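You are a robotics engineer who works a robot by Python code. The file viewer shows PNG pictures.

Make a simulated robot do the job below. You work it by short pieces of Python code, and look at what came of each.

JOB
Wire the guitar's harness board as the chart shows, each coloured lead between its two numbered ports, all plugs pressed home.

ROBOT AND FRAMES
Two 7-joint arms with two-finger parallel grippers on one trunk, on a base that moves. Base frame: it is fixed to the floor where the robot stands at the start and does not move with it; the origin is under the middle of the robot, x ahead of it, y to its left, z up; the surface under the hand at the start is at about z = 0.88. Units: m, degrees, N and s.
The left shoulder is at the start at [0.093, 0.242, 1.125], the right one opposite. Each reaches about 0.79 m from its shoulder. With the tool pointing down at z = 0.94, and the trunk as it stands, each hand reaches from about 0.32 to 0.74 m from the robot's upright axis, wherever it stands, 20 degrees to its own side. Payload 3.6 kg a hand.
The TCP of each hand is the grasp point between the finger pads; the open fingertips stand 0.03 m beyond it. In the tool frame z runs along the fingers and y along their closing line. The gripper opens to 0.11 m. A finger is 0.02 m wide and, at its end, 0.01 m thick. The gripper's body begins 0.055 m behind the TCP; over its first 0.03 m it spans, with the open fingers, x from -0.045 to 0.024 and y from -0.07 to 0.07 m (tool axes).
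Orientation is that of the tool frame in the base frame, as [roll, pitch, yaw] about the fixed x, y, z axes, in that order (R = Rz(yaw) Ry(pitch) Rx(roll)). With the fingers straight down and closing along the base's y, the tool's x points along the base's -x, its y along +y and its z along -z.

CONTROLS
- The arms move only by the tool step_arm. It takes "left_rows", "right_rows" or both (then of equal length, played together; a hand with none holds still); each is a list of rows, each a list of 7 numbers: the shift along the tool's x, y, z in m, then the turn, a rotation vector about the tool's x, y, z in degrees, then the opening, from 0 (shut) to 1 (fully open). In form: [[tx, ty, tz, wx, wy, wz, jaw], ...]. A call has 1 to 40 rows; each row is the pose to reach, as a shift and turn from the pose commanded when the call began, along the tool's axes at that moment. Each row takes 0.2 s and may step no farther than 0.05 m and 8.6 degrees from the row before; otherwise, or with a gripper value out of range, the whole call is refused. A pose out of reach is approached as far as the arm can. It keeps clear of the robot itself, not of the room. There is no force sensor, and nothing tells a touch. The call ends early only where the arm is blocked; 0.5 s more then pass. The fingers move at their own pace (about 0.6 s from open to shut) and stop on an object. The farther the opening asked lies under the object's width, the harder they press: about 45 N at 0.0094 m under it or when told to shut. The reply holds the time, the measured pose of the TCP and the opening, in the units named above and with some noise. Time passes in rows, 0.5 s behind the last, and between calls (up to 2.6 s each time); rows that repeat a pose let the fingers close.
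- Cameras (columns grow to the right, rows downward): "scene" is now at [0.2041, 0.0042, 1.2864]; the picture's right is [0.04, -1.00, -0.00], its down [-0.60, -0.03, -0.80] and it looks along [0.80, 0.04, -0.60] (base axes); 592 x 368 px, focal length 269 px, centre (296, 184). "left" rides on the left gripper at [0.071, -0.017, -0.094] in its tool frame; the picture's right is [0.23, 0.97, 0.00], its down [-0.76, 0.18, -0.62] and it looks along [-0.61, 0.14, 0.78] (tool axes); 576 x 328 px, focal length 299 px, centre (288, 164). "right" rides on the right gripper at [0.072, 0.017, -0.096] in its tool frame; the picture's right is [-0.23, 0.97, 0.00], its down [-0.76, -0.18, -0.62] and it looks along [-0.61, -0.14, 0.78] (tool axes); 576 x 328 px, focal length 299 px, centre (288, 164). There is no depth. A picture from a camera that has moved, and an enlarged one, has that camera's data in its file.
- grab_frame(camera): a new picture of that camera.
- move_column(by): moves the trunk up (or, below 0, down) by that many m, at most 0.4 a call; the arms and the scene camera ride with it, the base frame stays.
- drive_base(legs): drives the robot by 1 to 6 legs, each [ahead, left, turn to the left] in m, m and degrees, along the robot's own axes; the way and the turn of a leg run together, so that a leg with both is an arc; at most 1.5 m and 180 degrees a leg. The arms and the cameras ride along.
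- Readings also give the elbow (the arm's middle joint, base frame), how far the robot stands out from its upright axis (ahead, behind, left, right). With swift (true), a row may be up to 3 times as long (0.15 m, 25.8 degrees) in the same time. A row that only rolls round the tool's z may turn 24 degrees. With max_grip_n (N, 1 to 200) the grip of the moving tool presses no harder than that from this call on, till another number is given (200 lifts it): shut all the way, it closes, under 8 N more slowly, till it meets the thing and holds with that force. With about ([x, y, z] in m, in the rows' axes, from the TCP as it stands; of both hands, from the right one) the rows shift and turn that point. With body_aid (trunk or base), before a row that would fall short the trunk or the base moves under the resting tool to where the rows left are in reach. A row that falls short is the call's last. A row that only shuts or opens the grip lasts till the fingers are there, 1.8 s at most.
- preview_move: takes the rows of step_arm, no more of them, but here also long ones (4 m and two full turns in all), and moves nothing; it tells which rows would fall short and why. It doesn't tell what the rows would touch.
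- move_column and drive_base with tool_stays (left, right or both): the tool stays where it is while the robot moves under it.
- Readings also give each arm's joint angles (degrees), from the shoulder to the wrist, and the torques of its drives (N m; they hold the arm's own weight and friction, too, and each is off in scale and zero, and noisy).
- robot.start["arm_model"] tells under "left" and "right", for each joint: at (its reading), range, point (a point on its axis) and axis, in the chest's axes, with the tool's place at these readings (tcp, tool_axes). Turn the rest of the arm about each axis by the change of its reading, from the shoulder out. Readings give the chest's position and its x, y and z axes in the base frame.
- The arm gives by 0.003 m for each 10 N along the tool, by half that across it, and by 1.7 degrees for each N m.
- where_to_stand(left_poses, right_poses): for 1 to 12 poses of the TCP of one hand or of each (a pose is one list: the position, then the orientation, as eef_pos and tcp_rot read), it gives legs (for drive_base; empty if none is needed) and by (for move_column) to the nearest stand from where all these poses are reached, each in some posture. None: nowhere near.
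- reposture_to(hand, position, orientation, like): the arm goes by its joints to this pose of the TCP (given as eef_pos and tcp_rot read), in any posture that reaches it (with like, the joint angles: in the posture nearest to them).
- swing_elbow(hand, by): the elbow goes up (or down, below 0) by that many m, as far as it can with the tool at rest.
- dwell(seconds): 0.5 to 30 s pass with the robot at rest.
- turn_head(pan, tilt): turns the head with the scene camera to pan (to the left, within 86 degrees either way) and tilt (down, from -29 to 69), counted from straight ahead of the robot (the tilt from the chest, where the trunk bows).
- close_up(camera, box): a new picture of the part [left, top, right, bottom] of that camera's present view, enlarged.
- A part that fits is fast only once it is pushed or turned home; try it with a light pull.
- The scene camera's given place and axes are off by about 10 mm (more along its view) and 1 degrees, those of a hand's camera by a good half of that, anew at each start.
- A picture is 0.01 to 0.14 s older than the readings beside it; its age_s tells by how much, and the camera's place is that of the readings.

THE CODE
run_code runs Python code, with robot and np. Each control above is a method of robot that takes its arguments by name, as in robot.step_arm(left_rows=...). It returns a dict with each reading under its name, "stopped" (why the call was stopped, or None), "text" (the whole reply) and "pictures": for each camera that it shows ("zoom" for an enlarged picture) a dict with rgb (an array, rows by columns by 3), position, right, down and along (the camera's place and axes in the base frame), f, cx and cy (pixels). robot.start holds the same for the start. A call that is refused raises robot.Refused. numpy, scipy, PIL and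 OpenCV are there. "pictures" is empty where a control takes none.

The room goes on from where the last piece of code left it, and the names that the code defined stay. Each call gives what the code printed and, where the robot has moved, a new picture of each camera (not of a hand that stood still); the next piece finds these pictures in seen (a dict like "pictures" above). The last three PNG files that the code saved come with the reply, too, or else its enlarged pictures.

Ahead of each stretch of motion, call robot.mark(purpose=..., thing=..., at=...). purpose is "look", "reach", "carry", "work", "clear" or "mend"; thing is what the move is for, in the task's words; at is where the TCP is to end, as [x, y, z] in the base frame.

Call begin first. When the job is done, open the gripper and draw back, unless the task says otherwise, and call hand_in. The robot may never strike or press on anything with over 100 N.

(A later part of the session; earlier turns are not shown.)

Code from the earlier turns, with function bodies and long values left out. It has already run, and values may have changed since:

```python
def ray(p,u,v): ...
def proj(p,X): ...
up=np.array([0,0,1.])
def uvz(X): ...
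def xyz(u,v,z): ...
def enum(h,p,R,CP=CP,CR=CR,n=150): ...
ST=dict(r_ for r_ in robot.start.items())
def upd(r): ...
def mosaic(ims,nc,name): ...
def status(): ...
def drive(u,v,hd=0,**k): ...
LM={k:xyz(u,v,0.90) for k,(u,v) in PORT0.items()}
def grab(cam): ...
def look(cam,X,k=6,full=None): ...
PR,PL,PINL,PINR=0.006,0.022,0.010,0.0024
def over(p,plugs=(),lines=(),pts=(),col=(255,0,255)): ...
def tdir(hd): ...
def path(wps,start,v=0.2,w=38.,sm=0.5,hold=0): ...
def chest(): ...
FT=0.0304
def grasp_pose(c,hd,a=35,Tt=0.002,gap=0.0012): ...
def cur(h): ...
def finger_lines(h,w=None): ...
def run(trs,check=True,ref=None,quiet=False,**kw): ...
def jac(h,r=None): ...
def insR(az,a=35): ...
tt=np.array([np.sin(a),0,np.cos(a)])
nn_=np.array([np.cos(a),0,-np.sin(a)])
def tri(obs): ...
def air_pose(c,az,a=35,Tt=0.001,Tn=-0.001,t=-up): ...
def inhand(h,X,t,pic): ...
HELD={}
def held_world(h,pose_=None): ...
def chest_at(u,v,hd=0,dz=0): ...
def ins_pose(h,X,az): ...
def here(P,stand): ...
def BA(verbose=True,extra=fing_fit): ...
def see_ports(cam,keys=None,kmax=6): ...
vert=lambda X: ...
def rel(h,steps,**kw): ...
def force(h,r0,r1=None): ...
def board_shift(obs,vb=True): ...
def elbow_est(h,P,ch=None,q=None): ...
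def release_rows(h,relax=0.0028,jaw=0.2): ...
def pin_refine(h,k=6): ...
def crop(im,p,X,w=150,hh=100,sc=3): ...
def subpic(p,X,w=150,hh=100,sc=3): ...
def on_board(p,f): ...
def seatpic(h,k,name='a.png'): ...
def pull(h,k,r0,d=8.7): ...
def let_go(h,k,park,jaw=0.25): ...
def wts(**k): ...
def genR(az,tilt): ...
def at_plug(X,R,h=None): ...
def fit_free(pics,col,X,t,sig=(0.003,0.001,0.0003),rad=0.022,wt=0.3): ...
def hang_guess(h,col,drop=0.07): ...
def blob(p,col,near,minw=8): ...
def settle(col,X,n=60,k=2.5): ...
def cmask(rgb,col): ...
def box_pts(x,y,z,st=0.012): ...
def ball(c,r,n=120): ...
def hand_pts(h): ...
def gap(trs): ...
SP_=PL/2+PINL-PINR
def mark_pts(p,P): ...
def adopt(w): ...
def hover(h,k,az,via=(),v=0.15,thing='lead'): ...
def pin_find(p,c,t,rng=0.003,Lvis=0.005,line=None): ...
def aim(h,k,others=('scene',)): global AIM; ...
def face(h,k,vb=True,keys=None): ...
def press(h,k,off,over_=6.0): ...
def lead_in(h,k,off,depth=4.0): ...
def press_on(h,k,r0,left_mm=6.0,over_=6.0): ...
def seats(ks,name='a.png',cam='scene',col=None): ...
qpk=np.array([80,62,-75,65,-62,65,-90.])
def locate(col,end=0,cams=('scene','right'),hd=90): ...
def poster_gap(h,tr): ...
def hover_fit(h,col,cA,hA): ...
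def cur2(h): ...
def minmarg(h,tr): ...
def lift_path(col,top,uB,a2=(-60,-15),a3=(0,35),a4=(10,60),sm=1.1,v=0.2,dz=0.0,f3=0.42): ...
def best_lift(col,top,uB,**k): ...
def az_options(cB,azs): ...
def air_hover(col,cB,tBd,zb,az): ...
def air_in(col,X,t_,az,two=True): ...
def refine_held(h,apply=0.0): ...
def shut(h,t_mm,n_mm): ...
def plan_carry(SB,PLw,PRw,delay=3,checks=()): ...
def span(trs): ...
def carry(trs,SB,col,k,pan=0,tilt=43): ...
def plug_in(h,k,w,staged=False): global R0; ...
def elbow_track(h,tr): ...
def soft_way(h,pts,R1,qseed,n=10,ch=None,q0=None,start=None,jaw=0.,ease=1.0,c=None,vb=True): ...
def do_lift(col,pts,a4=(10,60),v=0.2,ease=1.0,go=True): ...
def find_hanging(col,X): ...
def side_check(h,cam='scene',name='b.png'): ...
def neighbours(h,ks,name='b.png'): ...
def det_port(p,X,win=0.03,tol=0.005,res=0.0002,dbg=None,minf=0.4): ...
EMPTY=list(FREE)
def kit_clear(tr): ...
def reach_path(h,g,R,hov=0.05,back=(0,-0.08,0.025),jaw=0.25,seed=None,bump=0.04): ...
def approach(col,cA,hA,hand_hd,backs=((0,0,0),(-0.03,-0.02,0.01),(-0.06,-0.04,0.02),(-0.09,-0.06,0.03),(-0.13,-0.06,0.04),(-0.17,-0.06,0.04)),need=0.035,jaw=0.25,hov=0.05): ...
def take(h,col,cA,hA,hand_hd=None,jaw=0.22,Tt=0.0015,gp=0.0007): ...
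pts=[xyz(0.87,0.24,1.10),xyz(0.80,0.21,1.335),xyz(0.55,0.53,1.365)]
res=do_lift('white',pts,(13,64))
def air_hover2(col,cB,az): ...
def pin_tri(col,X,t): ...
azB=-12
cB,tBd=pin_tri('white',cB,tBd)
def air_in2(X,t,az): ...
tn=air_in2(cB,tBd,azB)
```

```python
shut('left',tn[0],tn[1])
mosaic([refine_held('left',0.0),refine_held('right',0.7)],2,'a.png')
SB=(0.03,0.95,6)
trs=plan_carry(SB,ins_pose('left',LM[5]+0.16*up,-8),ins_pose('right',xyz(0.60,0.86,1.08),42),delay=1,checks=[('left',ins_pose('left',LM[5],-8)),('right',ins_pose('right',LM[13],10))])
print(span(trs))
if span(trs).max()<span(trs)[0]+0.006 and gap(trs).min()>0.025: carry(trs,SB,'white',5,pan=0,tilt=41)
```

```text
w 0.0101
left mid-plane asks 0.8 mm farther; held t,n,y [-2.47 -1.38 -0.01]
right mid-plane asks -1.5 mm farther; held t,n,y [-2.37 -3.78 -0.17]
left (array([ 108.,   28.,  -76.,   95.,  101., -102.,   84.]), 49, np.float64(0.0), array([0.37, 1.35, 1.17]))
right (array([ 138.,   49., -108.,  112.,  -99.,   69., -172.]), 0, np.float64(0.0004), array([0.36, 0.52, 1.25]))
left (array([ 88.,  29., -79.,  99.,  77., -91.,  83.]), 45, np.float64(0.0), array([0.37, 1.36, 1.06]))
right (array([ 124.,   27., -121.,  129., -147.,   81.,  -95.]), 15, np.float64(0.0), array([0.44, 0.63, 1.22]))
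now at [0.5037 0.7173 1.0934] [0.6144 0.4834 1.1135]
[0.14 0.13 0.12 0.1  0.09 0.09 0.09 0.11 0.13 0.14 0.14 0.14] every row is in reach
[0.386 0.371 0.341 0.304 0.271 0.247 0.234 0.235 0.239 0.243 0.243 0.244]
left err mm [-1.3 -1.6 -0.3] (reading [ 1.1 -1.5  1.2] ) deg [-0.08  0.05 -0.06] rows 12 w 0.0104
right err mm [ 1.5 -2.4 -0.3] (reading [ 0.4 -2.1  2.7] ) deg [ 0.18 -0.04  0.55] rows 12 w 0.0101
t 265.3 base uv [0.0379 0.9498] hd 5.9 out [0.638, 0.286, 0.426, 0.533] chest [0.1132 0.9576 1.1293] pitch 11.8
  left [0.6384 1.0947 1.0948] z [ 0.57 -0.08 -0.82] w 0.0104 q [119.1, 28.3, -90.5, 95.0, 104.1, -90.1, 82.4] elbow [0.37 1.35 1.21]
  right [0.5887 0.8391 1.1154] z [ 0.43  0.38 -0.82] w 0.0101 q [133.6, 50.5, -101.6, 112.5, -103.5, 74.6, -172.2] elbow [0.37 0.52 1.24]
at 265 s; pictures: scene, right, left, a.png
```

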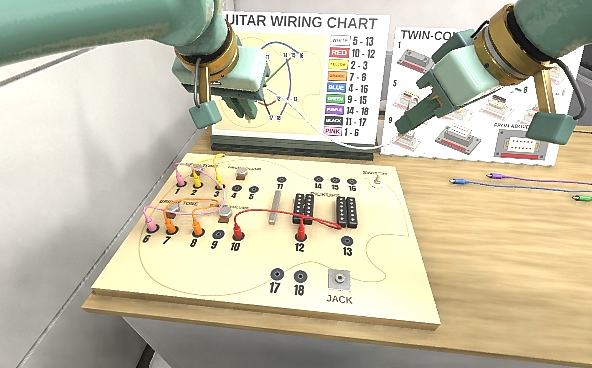

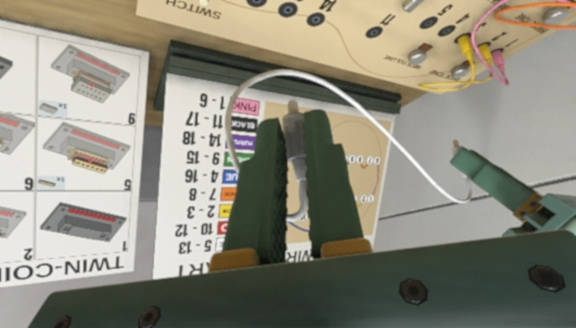

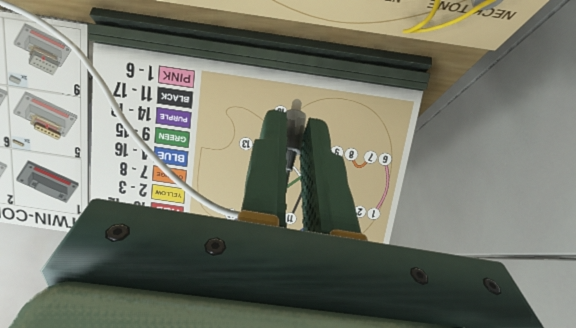

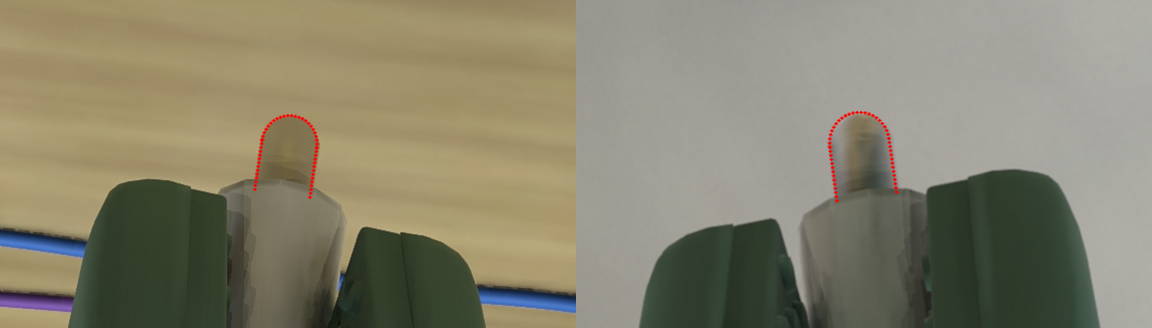

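```python
sp=side_check('left','right','a.png'); sp2=side_check('right','scene','b.png')
c,t=held_world('left'); print(proj(sp,c+t*SP_),proj(sp,c-t*0.021)); c2,t2=held_world('right'); print(proj(sp2,c2+t2*SP_),proj(sp2,c2-t2*0.021))
```

```text
[229.6242 -29.6804] [357.3587 396.2857]
[247.345  301.4232] [337.6939  -2.31  ]
at 265 s; pictures: a.png, b.png
```

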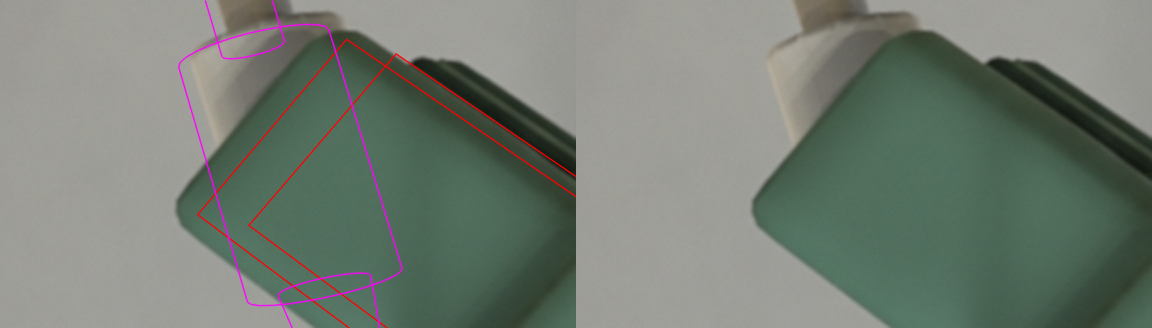

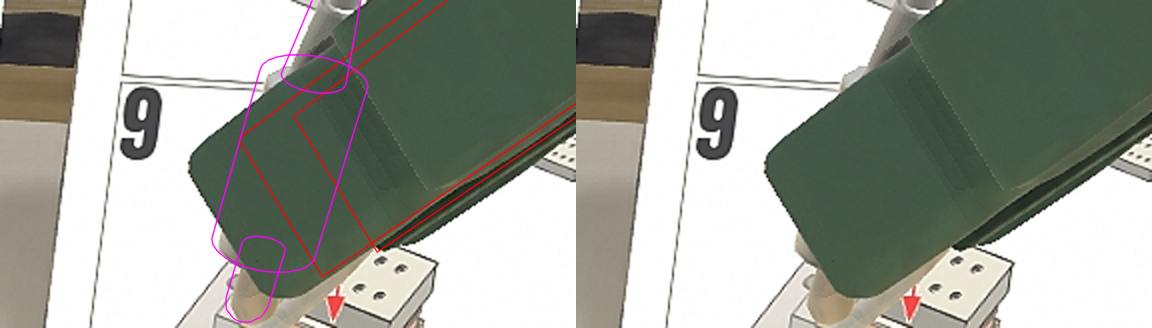

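```python
c,t=held_world('left'); z=look('right',c-t*0.002,5); print(proj(z,c+t*SP_),proj(z,c-t*0.021),proj(z,c+t*SP_+0.001*cur('left')[1]@nn_)-proj(z,c+t*SP_))
sp=subpic(z,c-t*0.002,290,328,2); print(proj(sp,c+t*SP_),proj(sp,c-t*0.021)); mosaic([over(sp,[(c,t)]),sp['rgb']],2,'a.png')
```

```text
[260.7239  73.6448] [313.9817 251.2476] [ 4.7727 -1.6427]
[237.4478 147.2897] [343.9633 502.4953]
at 265 s; pictures: a.png
```

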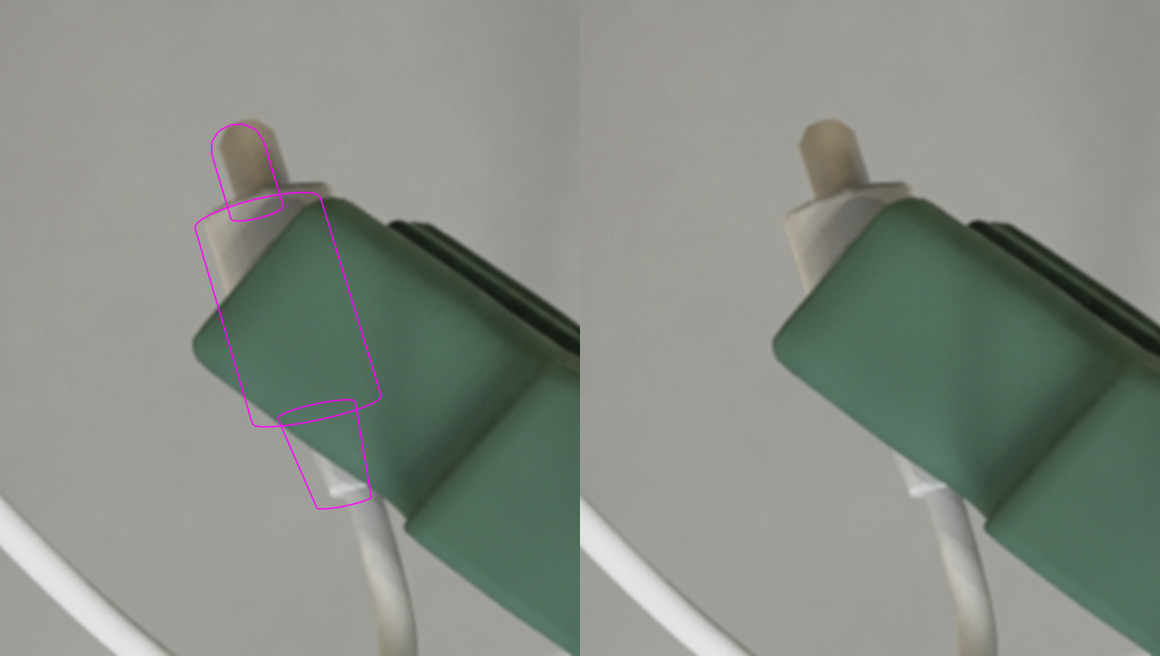

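```python
def cam_box(h,a=0.015,L=0.03,off=0.0):
    m=grab(h); Rm=np.stack([m['right'],m['down'],m['along']],1); C=np.array([[x,y,z] for x in(-a,a) for y in(-a,a) for z in(off,off-L)])@Rm.T+m['position']
    return C,[C[[i,j]] for i in range(8) for j in range(i+1,8) if bin(i^j).count('1')==1]
ims=[]
for h in ['left','right']:
    C,E=cam_box(h); ims.append(over(look('scene',C.mean(0),5),lines=E)); c,t=held_world(h); print(h,'housing bottom over the plug face',(C[:,2].min()-(c+t*PL/2)[2]).round(4),'centre',uvz(C.mean(0)-c).round(3))
mosaic(ims,2,'a.png')
```

```text
left housing bottom over the plug face 0.0557 centre [-0.16  -0.001  0.065]
right housing bottom over the plug face 0.0473 centre [-0.123 -0.084  0.057]
at 265 s; pictures: a.png
```

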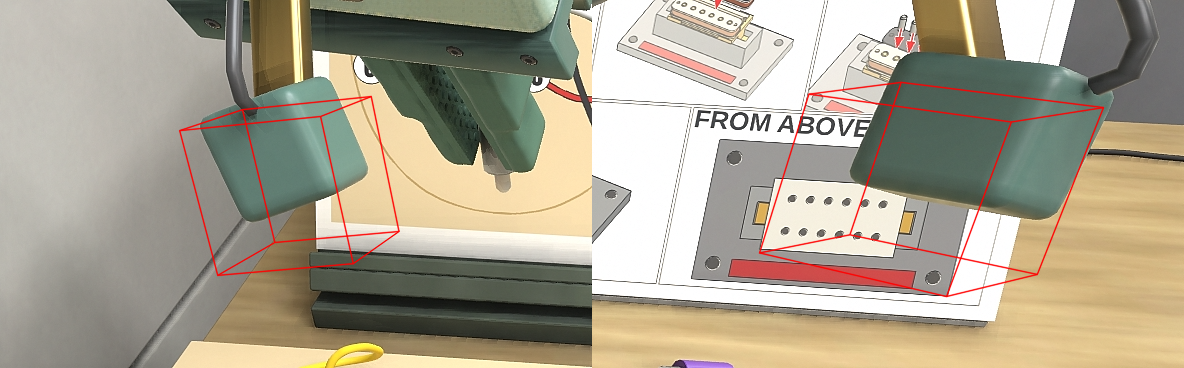

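```python
hover('left',5,-14,thing='white lead'); o=aim('left',5,('right','scene'))
```

```text
gap 0.14
left err mm [-1.  -0.2  1.9] (reading [-0.7 -0.9  1. ] ) deg [ 0.01 -0.1  -0.  ] rows 9 w 0.0104
ports [2, 3, 4, 5, 11, 14, 15, 16] shift [ 0.38 -1.1   2.16] [ 0.07 -0.06  0.05] rms 0.42
own camera: face [-1.54  0.5  19.03] pin off the model by [-0.12 -0.13 -0.2 ] mid-plane: farther by 1.98
right : face [ 0.52  0.3  17.9 ] farther by 2.35, miss 0.28 mm, angle 58 ports [5, 11, 14, 15]
scene : face [ 1.1   0.25 17.58] farther by 3.02, miss 0.30 mm, angle 22 ports [1, 2, 4, 5, 6, 7, 8, 9, 10, 11, 12, 13, 14, 15, 16, 17, 18]
at 268 s; pictures: scene, left, a.png
```

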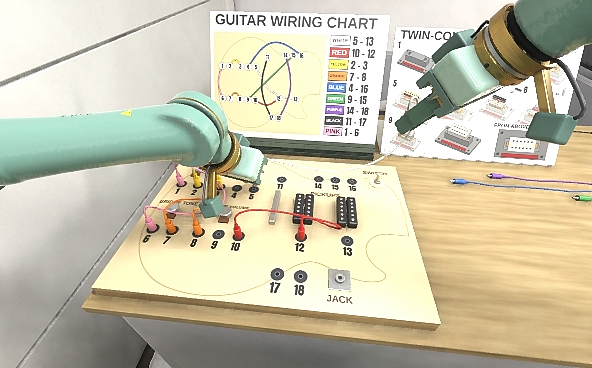

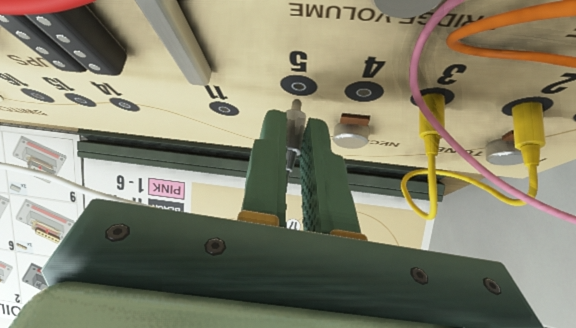

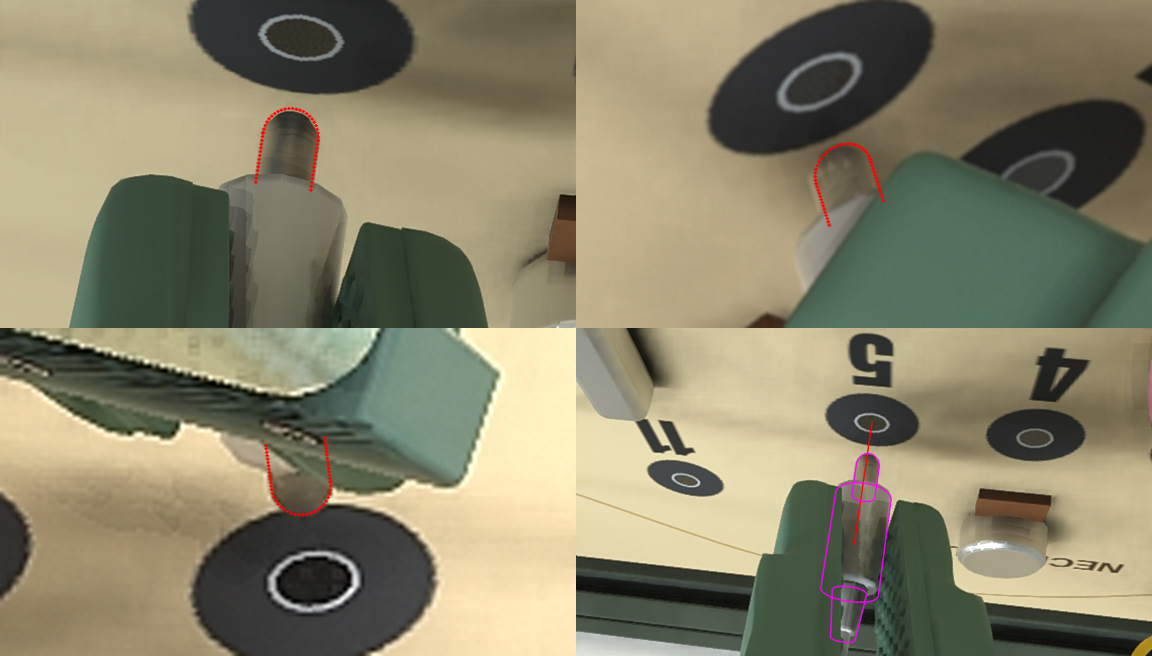

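```python
ok=plug_in('left',5,{'right':1,'mid':1,'scene':1}); print(ok)
if ok:
    EMPTY.remove(5); let_go('left',5,(xyz(0.57,1.16,1.11),insR(-10,38)),0.3); seats([5],'b.png')
```

```text
held t,n,y [-1.09 -3.42  0.16]
offset [ 0.6   0.3  17.85]
pressed: face [-0.19  0.01  0.34] force [ -0.3  -1.  -12.7] w 0.0104
pulled: face [-0.12  0.01  0.41] force [0.2 1.  5.1]
True
left err mm [2.  0.3 0.2] (reading [ 1.8 -0.9  0. ] ) deg [ 0.03  0.41 -0.16] rows 9 w 0.0322
at 274 s; pictures: scene, left, a.png, b.png
```

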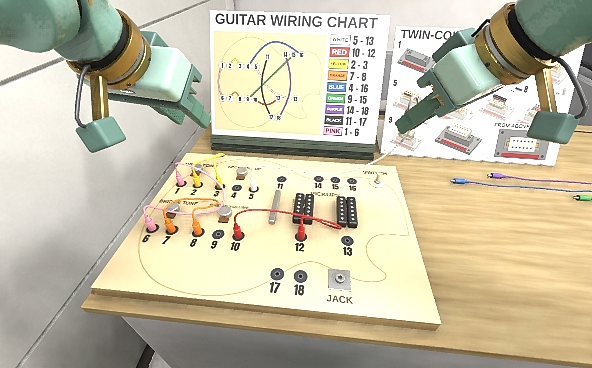

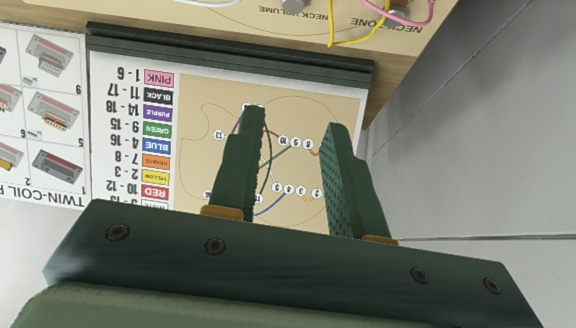

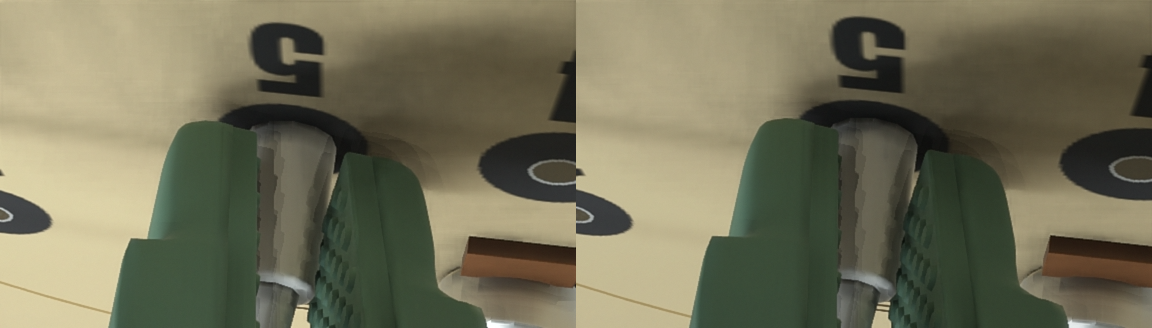

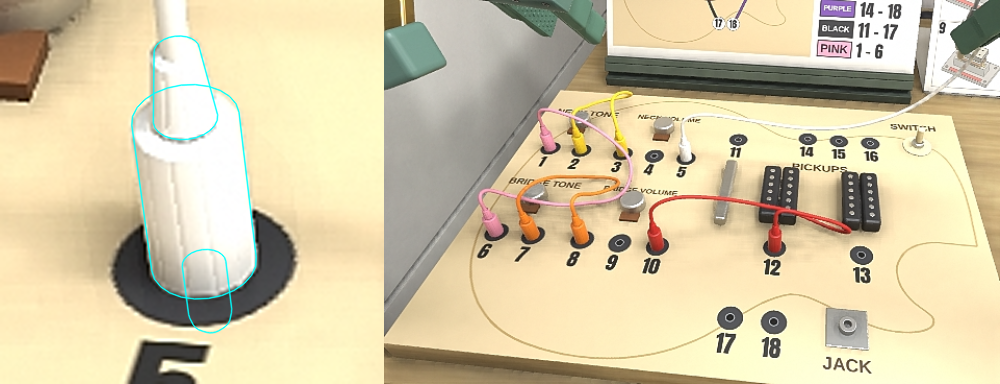

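```python
hover('right',13,8,via=[ins_pose('right',xyz(0.515,0.885,0.975),18)],thing='white lead'); o=aim('right',13,('scene',))
```

```text
gap 0.16
right err mm [ 2.8 -0.6 -0.5] (reading [ 1.8 -0.5 -0.3] ) deg [ 0.13  0.15 -0.06] rows 11 w 0.0101
ports [4, 5, 11, 12, 13, 14] shift [ 1.85 -0.64 -0.22] [ 0.02  0.04 -0.03] rms 0.52
own camera: face [ 0.85  0.14 19.16] pin off the model by [-0.06  0.18 -0.11] mid-plane: farther by 1.32
scene : face [-3.03  0.05 21.21] farther by -4.39, miss 0.49 mm, angle 25 ports [1, 2, 3, 4, 5, 6, 7, 8, 9, 10, 11, 12, 14, 15, 16, 17, 18]
at 276 s; pictures: scene, right, a.png
```

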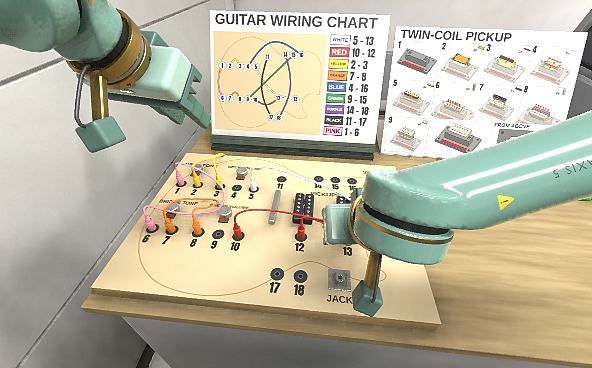

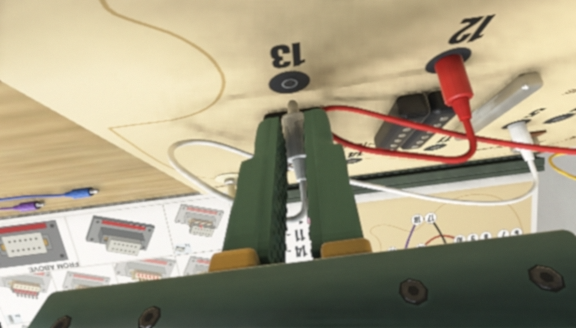

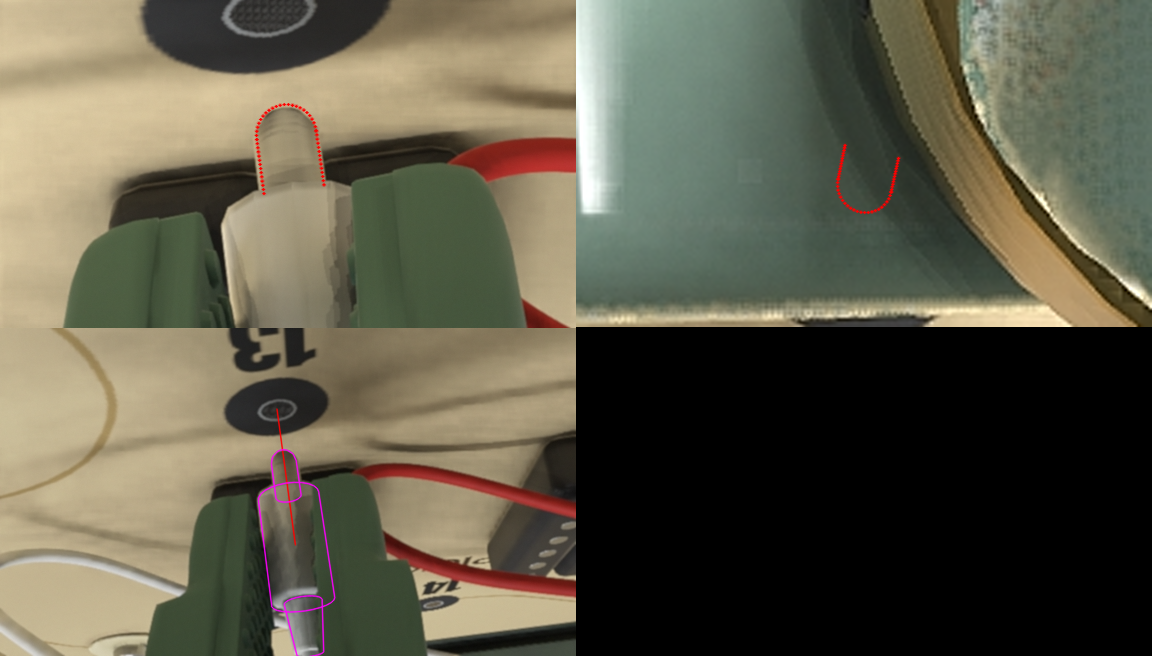

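```python
ok=plug_in('right',13,{'mid':1,'own':1},staged=True); print(ok)
if ok:
    EMPTY.remove(13); let_go('right',13,(xyz(0.54,0.83,1.08),insR(12))); seats([13,12],'b.png')
for SP in [(0.138,0.23,62),(0.14,0.24,68),(0.145,0.24,68)]:
    for hd in [76,72,68]: print(SP,hd,elbow_est('right',grasp_pose(xyz(1.029,0.334,0.883),hd),chest_at(*SP),qpk))
print(wts(right=[grasp_pose(xyz(1.029,0.334,0.883),70)]))
```

```text
held t,n,y [-1.95 -4.33 -0.06]
offset [ 1.43  0.15 18.85]
led in: face [0.41 0.14 6.97] (aim z 6.0) force [-1.   1.5 -4.6]
pressed: face [ 0.02 -0.03  0.07] force [ -2.7   2.6 -16.3] w 0.0101
pulled: face [ 0.31  0.09 -0.28] force [-1.7 -1.   6.6]
True
right err mm [ 0.   0.5 -0.3] (reading [-0.6  0.4  2. ] ) deg [-0.06  0.09 -0.15] rows 9 w 0.0274
(0.138, 0.23, 62) 76 (array([  70.,   72.,  -69.,   19.,  -50.,   79., -111.]), 17, np.float64(0.0), array([0.7 , 0.16, 1.07]))
(0.138, 0.23, 62) 72 (array([  62.,   79.,  -65.,   35.,  -42.,   64., -100.]), 33, np.float64(0.0), array([0.7 , 0.12, 1.08]))
(0.138, 0.23, 62) 68 (array([ 58.,  83., -66.,  44., -36.,  54., -94.]), 42, np.float64(0.0), array([0.69, 0.1 , 1.09]))
(0.14, 0.24, 68) 76 (array([  61.,   81.,  -80.,   20.,  -27.,   81., -117.]), 18, np.float64(0.0), array([0.7 , 0.18, 1.08]))
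(0.14, 0.24, 68) 72 (array([  54.,   88.,  -77.,   36.,  -18.,   66., -111.]), 34, np.float64(0.0), array([0.7 , 0.15, 1.1 ]))
(0.14, 0.24, 68) 68 (array([  53.,   93.,  -79.,   45.,  -11.,   56., -107.]), 43, np.float64(0.0), array([0.69, 0.13, 1.12]))
(0.145, 0.24, 68) 76 (array([  57.,   85.,  -79.,   28.,  -23.,   75., -116.]), 26, np.float64(0.0), array([0.71, 0.16, 1.09]))
(0.145, 0.24, 68) 72 (array([  52.,   90.,  -77.,   40.,  -15.,   64., -111.]), 38, np.float64(0.0), array([0.7 , 0.14, 1.11]))
(0.145, 0.24, 68) 68 (array([  54.,   94.,  -81.,   48.,   -9.,   54., -107.]), 46, np.float64(0.0), array([0.7 , 0.12, 1.12]))
None
at 283 s; pictures: scene, right, a.png, b.png
```

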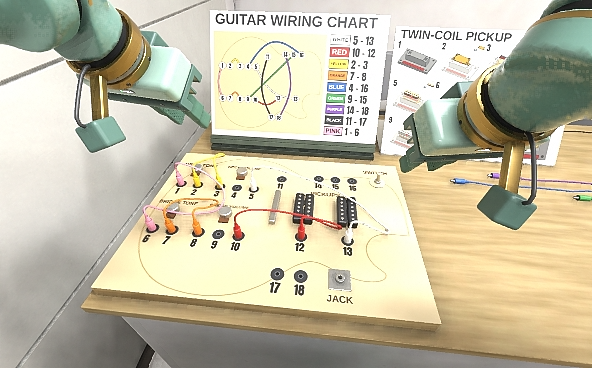

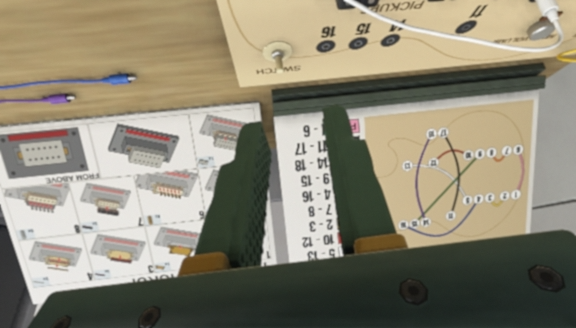

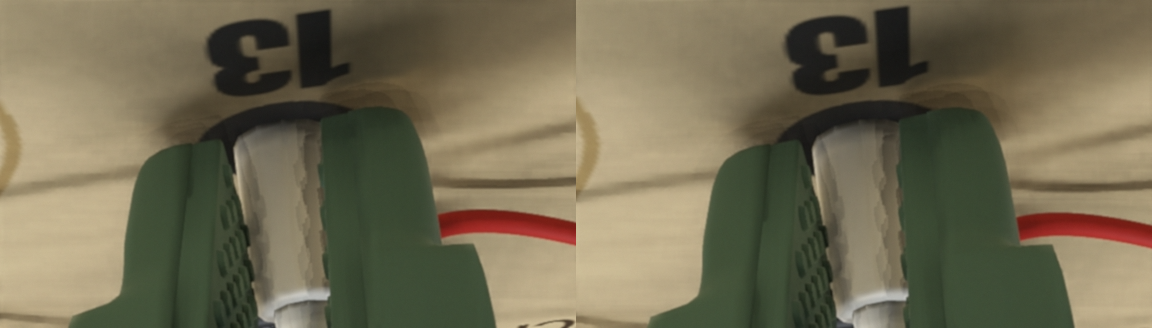

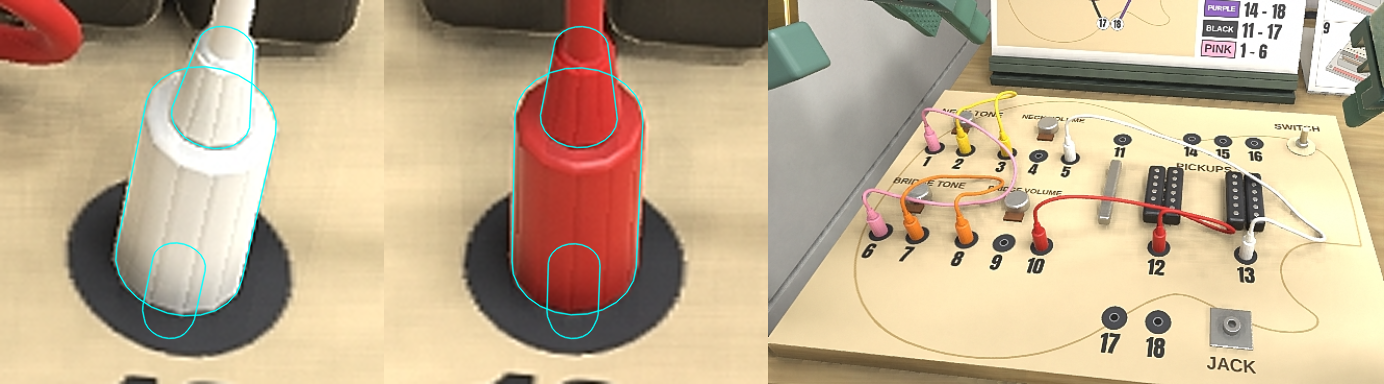

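```python
SP=(0.137,0.225,63)
robot.mark(purpose='reach',thing='black lead',at=list(grasp_pose(xyz(1.029,0.334,0.883),72)[0]))
drive(*SP); upd(robot.turn_head(pan=-38,tilt=34)); status()
o=locate('black'); cA,hA=o[0]
for hd in [76,74,72,70,68]: print(hd,elbow_est('right',grasp_pose(cA,hd,gap=0.001),q=qpk))
```

```text
t 289.6 base uv [0.1352 0.2263] hd 63.3 out [0.581, 0.289, 0.507, 0.523] chest [0.1682 0.2948 1.1283] pitch 11.9
  left [0.2446 0.7915 1.1112] z [ 0.42  0.45 -0.79] w 0.0322 q [122.3, 45.8, -88.5, 114.4, 106.3, -91.4, 83.4] elbow [-0.12  0.71  1.21]
  right [0.5047 0.5876 1.0808] z [ 0.2   0.54 -0.82] w 0.0274 q [137.5, 47.8, -105.7, 128.9, -124.8, 88.7, -129.5] elbow [0.67 0.28 1.25]
scene [1.024  0.3397 0.8825] 86.9
76 (array([  67.,   75.,  -69.,   22.,  -46.,   77., -110.]), 20, np.float64(0.0), array([0.7 , 0.16, 1.07]))
74 (array([  63.,   78.,  -67.,   31.,  -42.,   69., -105.]), 29, np.float64(0.0), array([0.69, 0.14, 1.08]))
72 (array([  60.,   81.,  -66.,   36.,  -38.,   63., -101.]), 34, np.float64(0.0), array([0.69, 0.12, 1.08]))
70 (array([ 58.,  83., -67.,  41., -35.,  58., -98.]), 39, np.float64(0.0), array([0.69, 0.11, 1.09]))
68 (array([ 57.,  85., -68.,  45., -32.,  53., -95.]), 43, np.float64(0.0), array([0.69, 0.1 , 1.09]))
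at 290 s; pictures: scene, right, left, a.png
```

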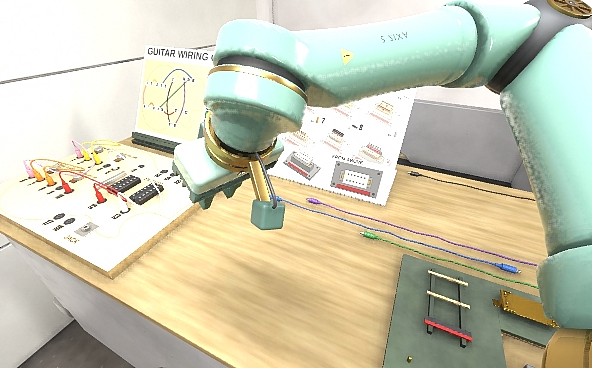

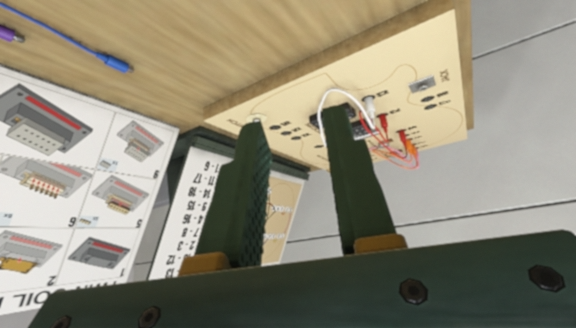

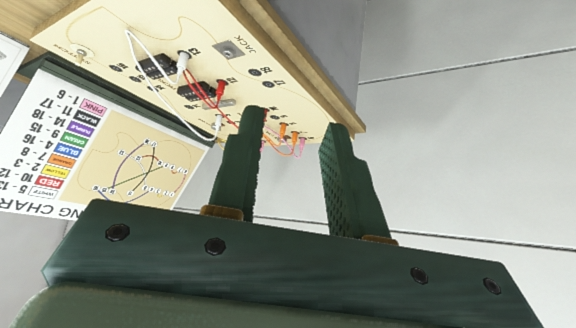

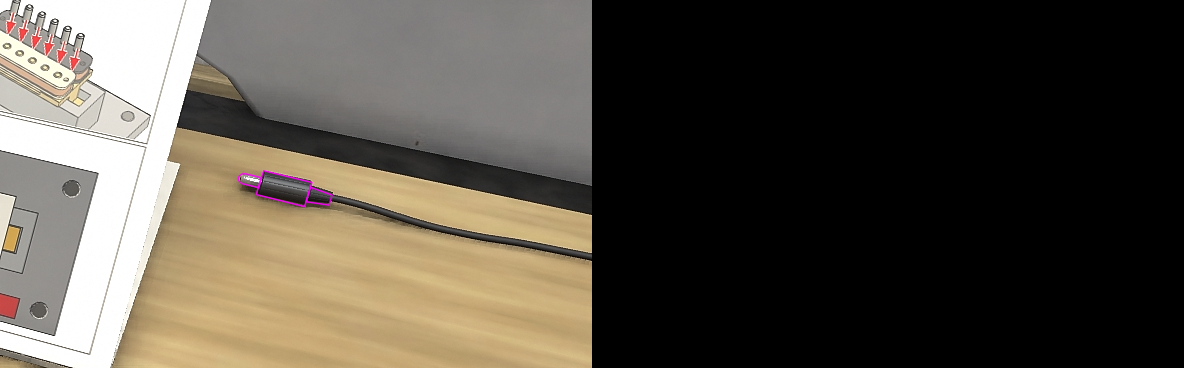

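```python
res=approach('black',cA,hA,73.5,backs=((-0.06,-0.04,0.02),(-0.09,-0.06,0.03),(-0.13,-0.06,0.04),(-0.17,-0.06,0.04),(-0.2,-0.07,0.05),(-0.24,-0.07,0.05))); status()
```

```text
pick posture (array([  62.,   79.,  -67.,   32.,  -41.,   67., -103.]), 30, np.float64(0.0), array([0.69, 0.13, 1.08])) poster at the end 0.035
(-0.06, -0.04, 0.02) 28 poster 0.0 lowest 0.928 over the kit 9
(-0.09, -0.06, 0.03) 30 poster 0.006 lowest 0.928 over the kit 9
(-0.13, -0.06, 0.04) 31 poster 0.035 lowest 0.928 over the kit 1.04
hands 0.2
right err mm [-0.4 -0.8  1.5] (reading [-1.7 -1.4  2. ] ) deg [-0.2   0.34 -0.05] rows 31 w 0.0274
[1.0271 0.341  0.8825] 90.6686093082452
t 296.2 base uv [0.1352 0.2263] hd 63.3 out [0.581, 0.289, 0.507, 0.827] chest [0.1693 0.2944 1.1306] pitch 11.7
  left [0.2448 0.7913 1.1113] z [ 0.42  0.45 -0.79] w 0.0322 q [121.9, 45.8, -88.6, 114.4, 105.8, -91.1, 83.3] elbow [-0.12  0.71  1.21]
  right [1.0158 0.3164 0.9552] z [ 0.23  0.79 -0.57] w 0.0274 q [110.7, 85.1, -120.4, 40.8, -34.0, 64.8, -99.5] elbow [0.69 0.11 1.12]
at 296 s; pictures: scene, right, a.png
```

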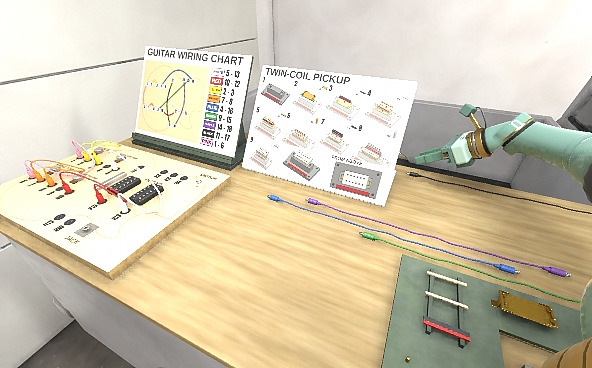

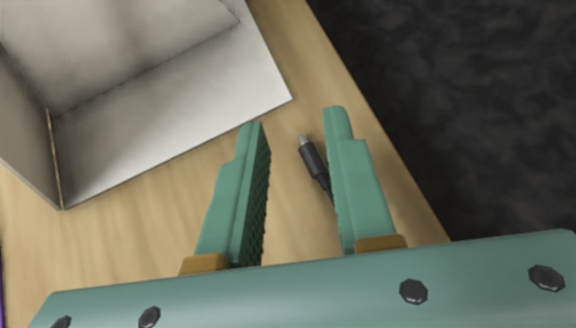

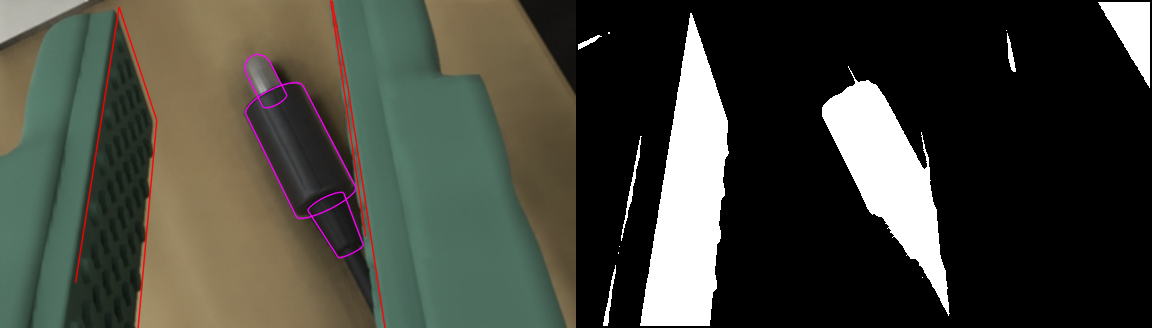

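```python
cA,hA=res
take('right','black',cA+xyz(0.0005,0,0),hA,hand_hd=73.5,jaw=0.25,gp=0.0005); print(ST['right_joint angles'])
```

```text
right err mm [-0.4 -0.7  1.4] (reading [-1.3 -1.5  0.4] ) deg [-0.15 -0.28  0.05] rows 7 w 0.01
force [-5.4 -8.3  3.3]
[92.5, 77.9, -120.1, 30.3, -13.9, 67.2, -111.2]
at 298 s; pictures: scene, right, a.png
```

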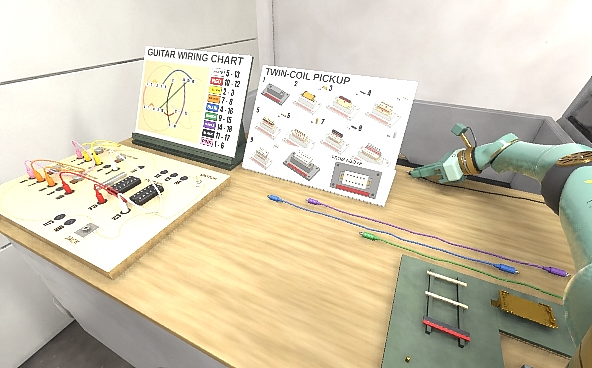

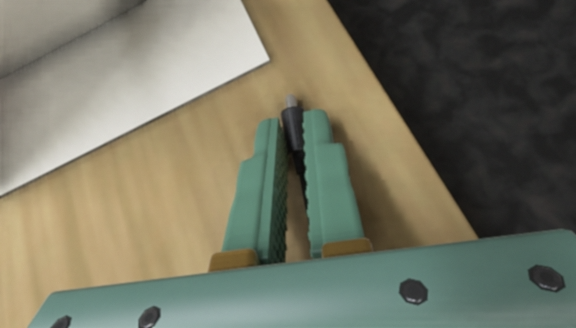

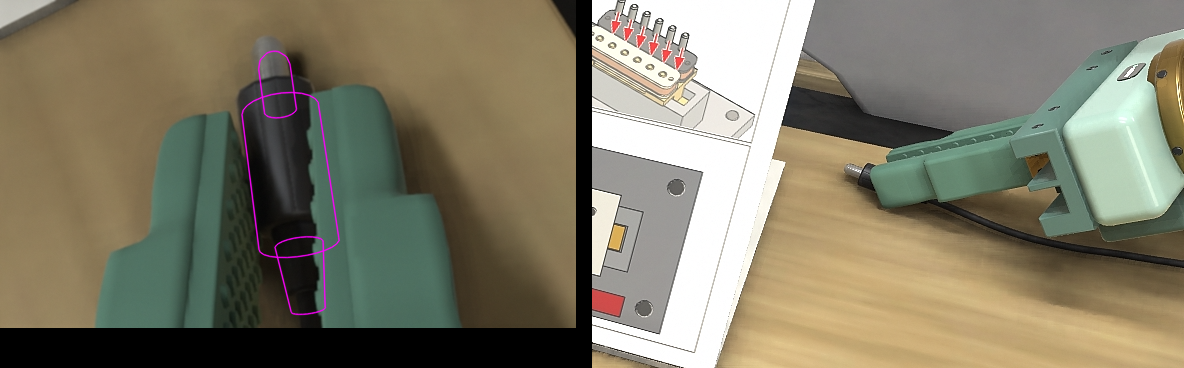

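```python
HELD['right']=(HELD['right'][0]+0.002*tt,tt.copy())
pts=[xyz(0.98,0.25,1.08),xyz(0.87,0.23,1.335),xyz(0.51,0.61,1.365)]
res=do_lift('black',pts,(13,66))
```

```text
top q [ 148.   47.  -78.  110. -127.   99. -154.] 18 0.0
33 margin 17 right hand would fall short: row 32, 33 (row 32: joint 5, 7 at its end (1 is at the shoulder); short by 0.002 m and 5.0 degrees; another posture of the arm reaches the last pose; with body_aid the rob poster 0.035 hands 0.26 elbow v -0.03
at 298 s; pictures: scene
```

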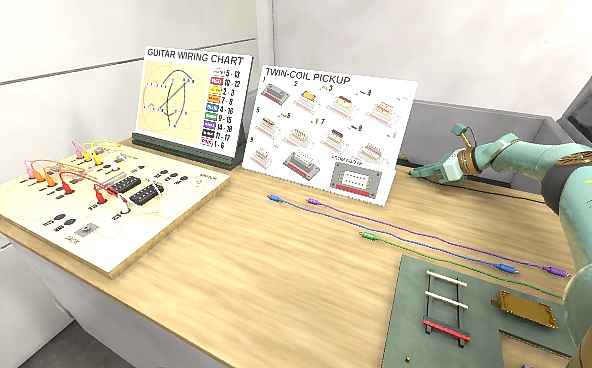

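```python
for top in [(0.50,0.68),(0.53,0.66)]:
    for a4 in [(15,72),(8,66),(20,76)]:
        print(top,a4); do_lift('black',pts[:2]+[xyz(*top,1.365)],a4,go=False)
```

```text
(0.5, 0.68) (15, 72)
top q [ 145.   41.  -83.  105. -132.   85. -146.] 25 0.0
34 margin 25 right hand would fall short: row 33, 34 (row 33: joint 5, 7 at its end (1 is at the shoulder); short by 0.002 m and 12.0 degrees; another posture of the arm reaches the last pose; with body_aid the ro poster 0.035 hands 0.22 elbow v -0.03
(0.5, 0.68) (8, 66)
top q [ 149.   35.  -85.   99. -132.   95. -148.] 21 0.0
34 margin 22 every row is in reach poster 0.035 hands 0.22 elbow v -0.03
(0.5, 0.68) (20, 76)
top q [ 142.   45.  -82.  109. -131.   76. -145.] 27 0.0
34 margin 26 right hand would fall short: row 32, 33, 34 (row 32: joint 5, 7 at its end (1 is at the shoulder); short by 0.002 m and 9.0 degrees; another posture of the arm reaches the last pose; with body_aid the poster 0.035 hands 0.23 elbow v -0.04
(0.53, 0.66) (15, 72)
top q [ 145.   46.  -83.  107. -129.   84. -150.] 22 0.0
33 margin 22 right hand would fall short: row 32, 33 (row 32: joint 5, 7 at its end (1 is at the shoulder); short by 0.001 m and 7.0 degrees; another posture of the arm reaches the last pose; with body_aid the rob poster 0.035 hands 0.26 elbow v -0.03
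(0.53, 0.66) (8, 66)
top q [ 149.   41.  -85.  102. -130.   95. -151.] 21 0.0
33 margin 20 every row is in reach poster 0.035 hands 0.25 elbow v -0.03
(0.53, 0.66) (20, 76)
top q [ 142.   50.  -81.  110. -127.   75. -149.] 23 0.0
33 margin 22 right hand would fall short: row 31, 32, 33 (row 31: joint 5, 7 at its end (1 is at the shoulder); short by 0.002 m and 4.0 degrees; another posture of the arm reaches the last pose; with body_aid the poster 0.035 hands 0.26 elbow v -0.04
at 298 s; pictures: scene
```

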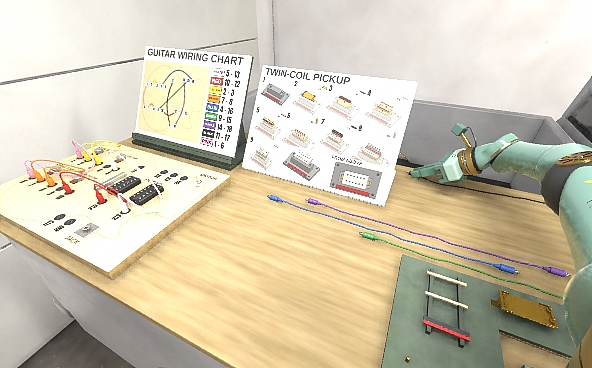

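```python
cp,cr=chest(); P_=at_plug(xyz(0.50,0.68,1.365),genR(63.3+15,72),'right'); o_=enum('right',*P_,cp,cr,80); o_=o_[o_[:,5]>0]
np.set_printoptions(precision=0); print(o_[::max(1,len(o_)//12)]); np.set_printoptions(precision=4)
for p2 in [[xyz(0.97,0.29,1.09),xyz(0.86,0.30,1.335)],[xyz(0.95,0.28,1.08),xyz(0.80,0.30,1.33)]]:
  for a4 in [(15,72),(8,66),(25,76)]:
    for ease in [1.0,0.7]:
        print(uvz(np.array(p2)).round(2).tolist(),a4,ease); do_lift('black',p2+[xyz(0.50,0.68,1.365)],a4,ease=ease,go=False)
```

```text
[[ 119.   31.  -48.  105. -161.  115. -170.    2.   72.   15.  123.]
 [ 119.   31.  -48.  105. -161.  115. -170.    2.   72.   15.  123.]
 [ 121.   33.  -51.  105. -158.  112. -167.    5.   72.   14.  124.]
 [ 125.   35.  -56.  105. -153.  107. -163.    9.   72.   13.  125.]
 [ -51.  143.  118.  105. -147.  102. -158.    4.   72.   11.  126.]
 [ 143.   41.  -81.  105. -133.   86. -147.   25.   70.    7.  130.]
 [ 144.   41.  -82.  105. -133.   86. -147.   25.   70.    7.  130.]
 [ -35.  139.   97.  105. -132.   85. -146.    8.   70.    7.  130.]
 [ -30.  139.   90.  105. -127.   80. -143.    8.   69.    6.  132.]
 [ -29.  139.   89.  105. -126.   79. -142.    8.   68.    6.  132.]
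 [ -27.  139.   86.  105. -125.   76. -141.    8.   68.    5.  133.]
 [ 168.   38. -113.  105. -112.   61. -134.    2.   64.    3.  136.]
 [ 168.   38. -113.  105. -112.   61. -134.    2.   64.    3.  136.]
 [ 168.   38. -113.  105. -112.   61. -134.    2.   64.    3.  136.]
 [  -8.  143.   61.  105. -108.   57. -132.    4.   63.    2.  137.]]
[[0.97, 0.29, 1.09], [0.86, 0.3, 1.34]] (15, 72) 1.0
top q [ 145.   41.  -83.  105. -132.   85. -146.] 25 0.0
33 margin 25 right hand would fall short: row 32, 33 (row 32: joint 5, 7 at its end (1 is at the shoulder); short by 0.002 m and 12.0 degrees; another posture of the arm reaches the last pose; with body_aid the ro poster 0.035 hands 0.22 elbow v -0.01
[[0.97, 0.29, 1.09], [0.86, 0.3, 1.34]] (15, 72) 0.7
top q [ 145.   41.  -83.  105. -132.   85. -146.] 25 0.0
32 margin 25 right hand would fall short: row 31, 32 (row 31: joint 5, 7 at its end (1 is at the shoulder); short by 0.002 m and 12.0 degrees; another posture of the arm reaches the last pose; with body_aid the ro poster 0.035 hands 0.22 elbow v -0.01
[[0.97, 0.29, 1.09], [0.86, 0.3, 1.34]] (8, 66) 1.0
top q [ 149.   35.  -85.   99. -132.   95. -148.] 21 0.0
33 margin 22 every row is in reach poster 0.035 hands 0.22 elbow v -0.01
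[[0.97, 0.29, 1.09], [0.86, 0.3, 1.34]] (8, 66) 0.7
top q [ 149.   35.  -85.   99. -132.   95. -148.] 21 0.0
32 margin 22 every row is in reach poster 0.035 hands 0.22 elbow v -0.01
[[0.97, 0.29, 1.09], [0.86, 0.3, 1.34]] (25, 76) 1.0
top q [ 141.   47.  -82.  108. -124.   70. -149.] 23 0.0
33 margin 23 right hand would fall short: row 30, 31, 32, 33 (row 30: joint 5, 7 at its end (1 is at the shoulder); short by 0.002 m and 3.0 degrees; another posture of the arm reaches the last pose; with body_aid poster 0.035 hands 0.24 elbow v -0.02
[[0.97, 0.29, 1.09], [0.86, 0.3, 1.34]] (25, 76) 0.7
top q [ 141.   47.  -82.  108. -124.   70. -149.] 23 0.0
32 margin 23 right hand would fall short: row 29, 30, 31, 32 (row 29: joint 5, 7 at its end (1 is at the shoulder); short by 0.002 m and 3.0 degrees; another posture of the arm reaches the last pose; with body_aid poster 0.035 hands 0.24 elbow v -0.02
[[0.95, 0.28, 1.08], [0.8, 0.3, 1.33]] (15, 72) 1.0
top q [ 145.   41.  -83.  105. -132.   85. -146.] 25 0.0
33 margin 25 right hand would fall short: row 32, 33 (row 32: joint 5, 7 at its end (1 is at the shoulder); short by 0.002 m and 12.0 degrees; another posture of the arm reaches the last pose; with body_aid the ro poster 0.035 hands 0.22 elbow v -0.03
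[[0.95, 0.28, 1.08], [0.8, 0.3, 1.33]] (15, 72) 0.7
top q [ 145.   41.  -83.  105. -132.   85. -146.] 25 0.0
33 margin 25 right hand would fall short: row 32, 33 (row 32: joint 5, 7 at its end (1 is at the shoulder); short by 0.002 m and 12.0 degrees; another posture of the arm reaches the last pose; with body_aid the ro poster 0.035 hands 0.22 elbow v -0.03
[[0.95, 0.28, 1.08], [0.8, 0.3, 1.33]] (8, 66) 1.0
top q [ 149.   35.  -85.   99. -132.   95. -148.] 21 0.0
33 margin 22 every row is in reach poster 0.035 hands 0.22 elbow v -0.02
[[0.95, 0.28, 1.08], [0.8, 0.3, 1.33]] (8, 66) 0.7
top q [ 149.   35.  -85.   99. -132.   95. -148.] 21 0.0
33 margin 22 every row is in reach poster 0.035 hands 0.22 elbow v -0.02
[[0.95, 0.28, 1.08], [0.8, 0.3, 1.33]] (25, 76) 1.0
top q [ 141.   47.  -82.  108. -124.   70. -149.] 23 0.0
33 margin 23 right hand would fall short: row 30, 31, 32, 33 (row 30: joint 5, 7 at its end (1 is at the shoulder); short by 0.002 m and 3.0 degrees; another posture of the arm reaches the last pose; with body_aid poster 0.035 hands 0.24 elbow v -0.03
[[0.95, 0.28, 1.08], [0.8, 0.3, 1.33]] (25, 76) 0.7
top q [ 141.   47.  -82.  108. -124.   70. -149.] 23 0.0
33 margin 23 right hand would fall short: row 30, 31, 32, 33 (row 30: joint 5, 7 at its end (1 is at the shoulder); short by 0.001 m and 3.0 degrees; another posture of the arm reaches the last pose; with body_aid poster 0.035 hands 0.24 elbow v -0.04
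at 298 s; pictures: scene
```

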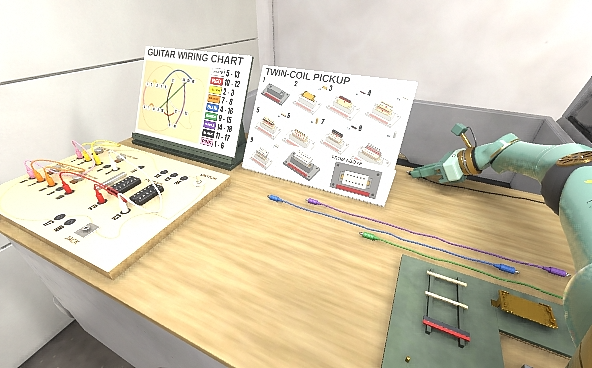

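```python
pts=[xyz(0.97,0.28,1.09),xyz(0.86,0.27,1.335),xyz(0.51,0.67,1.365)]
res=do_lift('black',pts,(6,66)); status()
```

```text
top q [ 149.   36.  -86.  100. -133.   97. -148.] 21 0.0
33 margin 21 every row is in reach poster 0.035 hands 0.23 elbow v -0.02
right err mm [ 0.7 -1.2 -1. ] (reading [ 0.4 -0.6 -0.5] ) deg [-0.61  0.04  0.1 ] rows 33 w 0.01
15 [[411. 408. 406. 404. 402. 400. 398. 397. 395. 394. 392. 393. 392. 392. 392.]
 [188. 188. 189. 190. 190. 191. 191. 191. 192. 192. 192. 192. 192. 192. 192.]]
hanging: by size [0.573  0.6547 0.9262] by lead length [0.5388 0.6211 0.9688] [-0.0489 -0.1143 -0.9922]
t 305.4 base uv [0.1352 0.2263] hd 63.3 out [0.581, 0.289, 0.507, 0.47] chest [0.1676 0.2947 1.1282] pitch 11.8
  left [0.2447 0.7915 1.1112] z [ 0.42  0.45 -0.79] w 0.0322 q [122.2, 45.7, -88.5, 114.4, 106.2, -91.4, 83.4] elbow [-0.12  0.71  1.21]
  right [0.499  0.6396 1.375 ] z [ 0.31  0.86 -0.41] w 0.01 q [143.5, 35.8, -77.4, 100.6, -139.4, 104.2, -153.0] elbow [0.62 0.3  1.31]
at 308 s; pictures: scene, right, a.png
```

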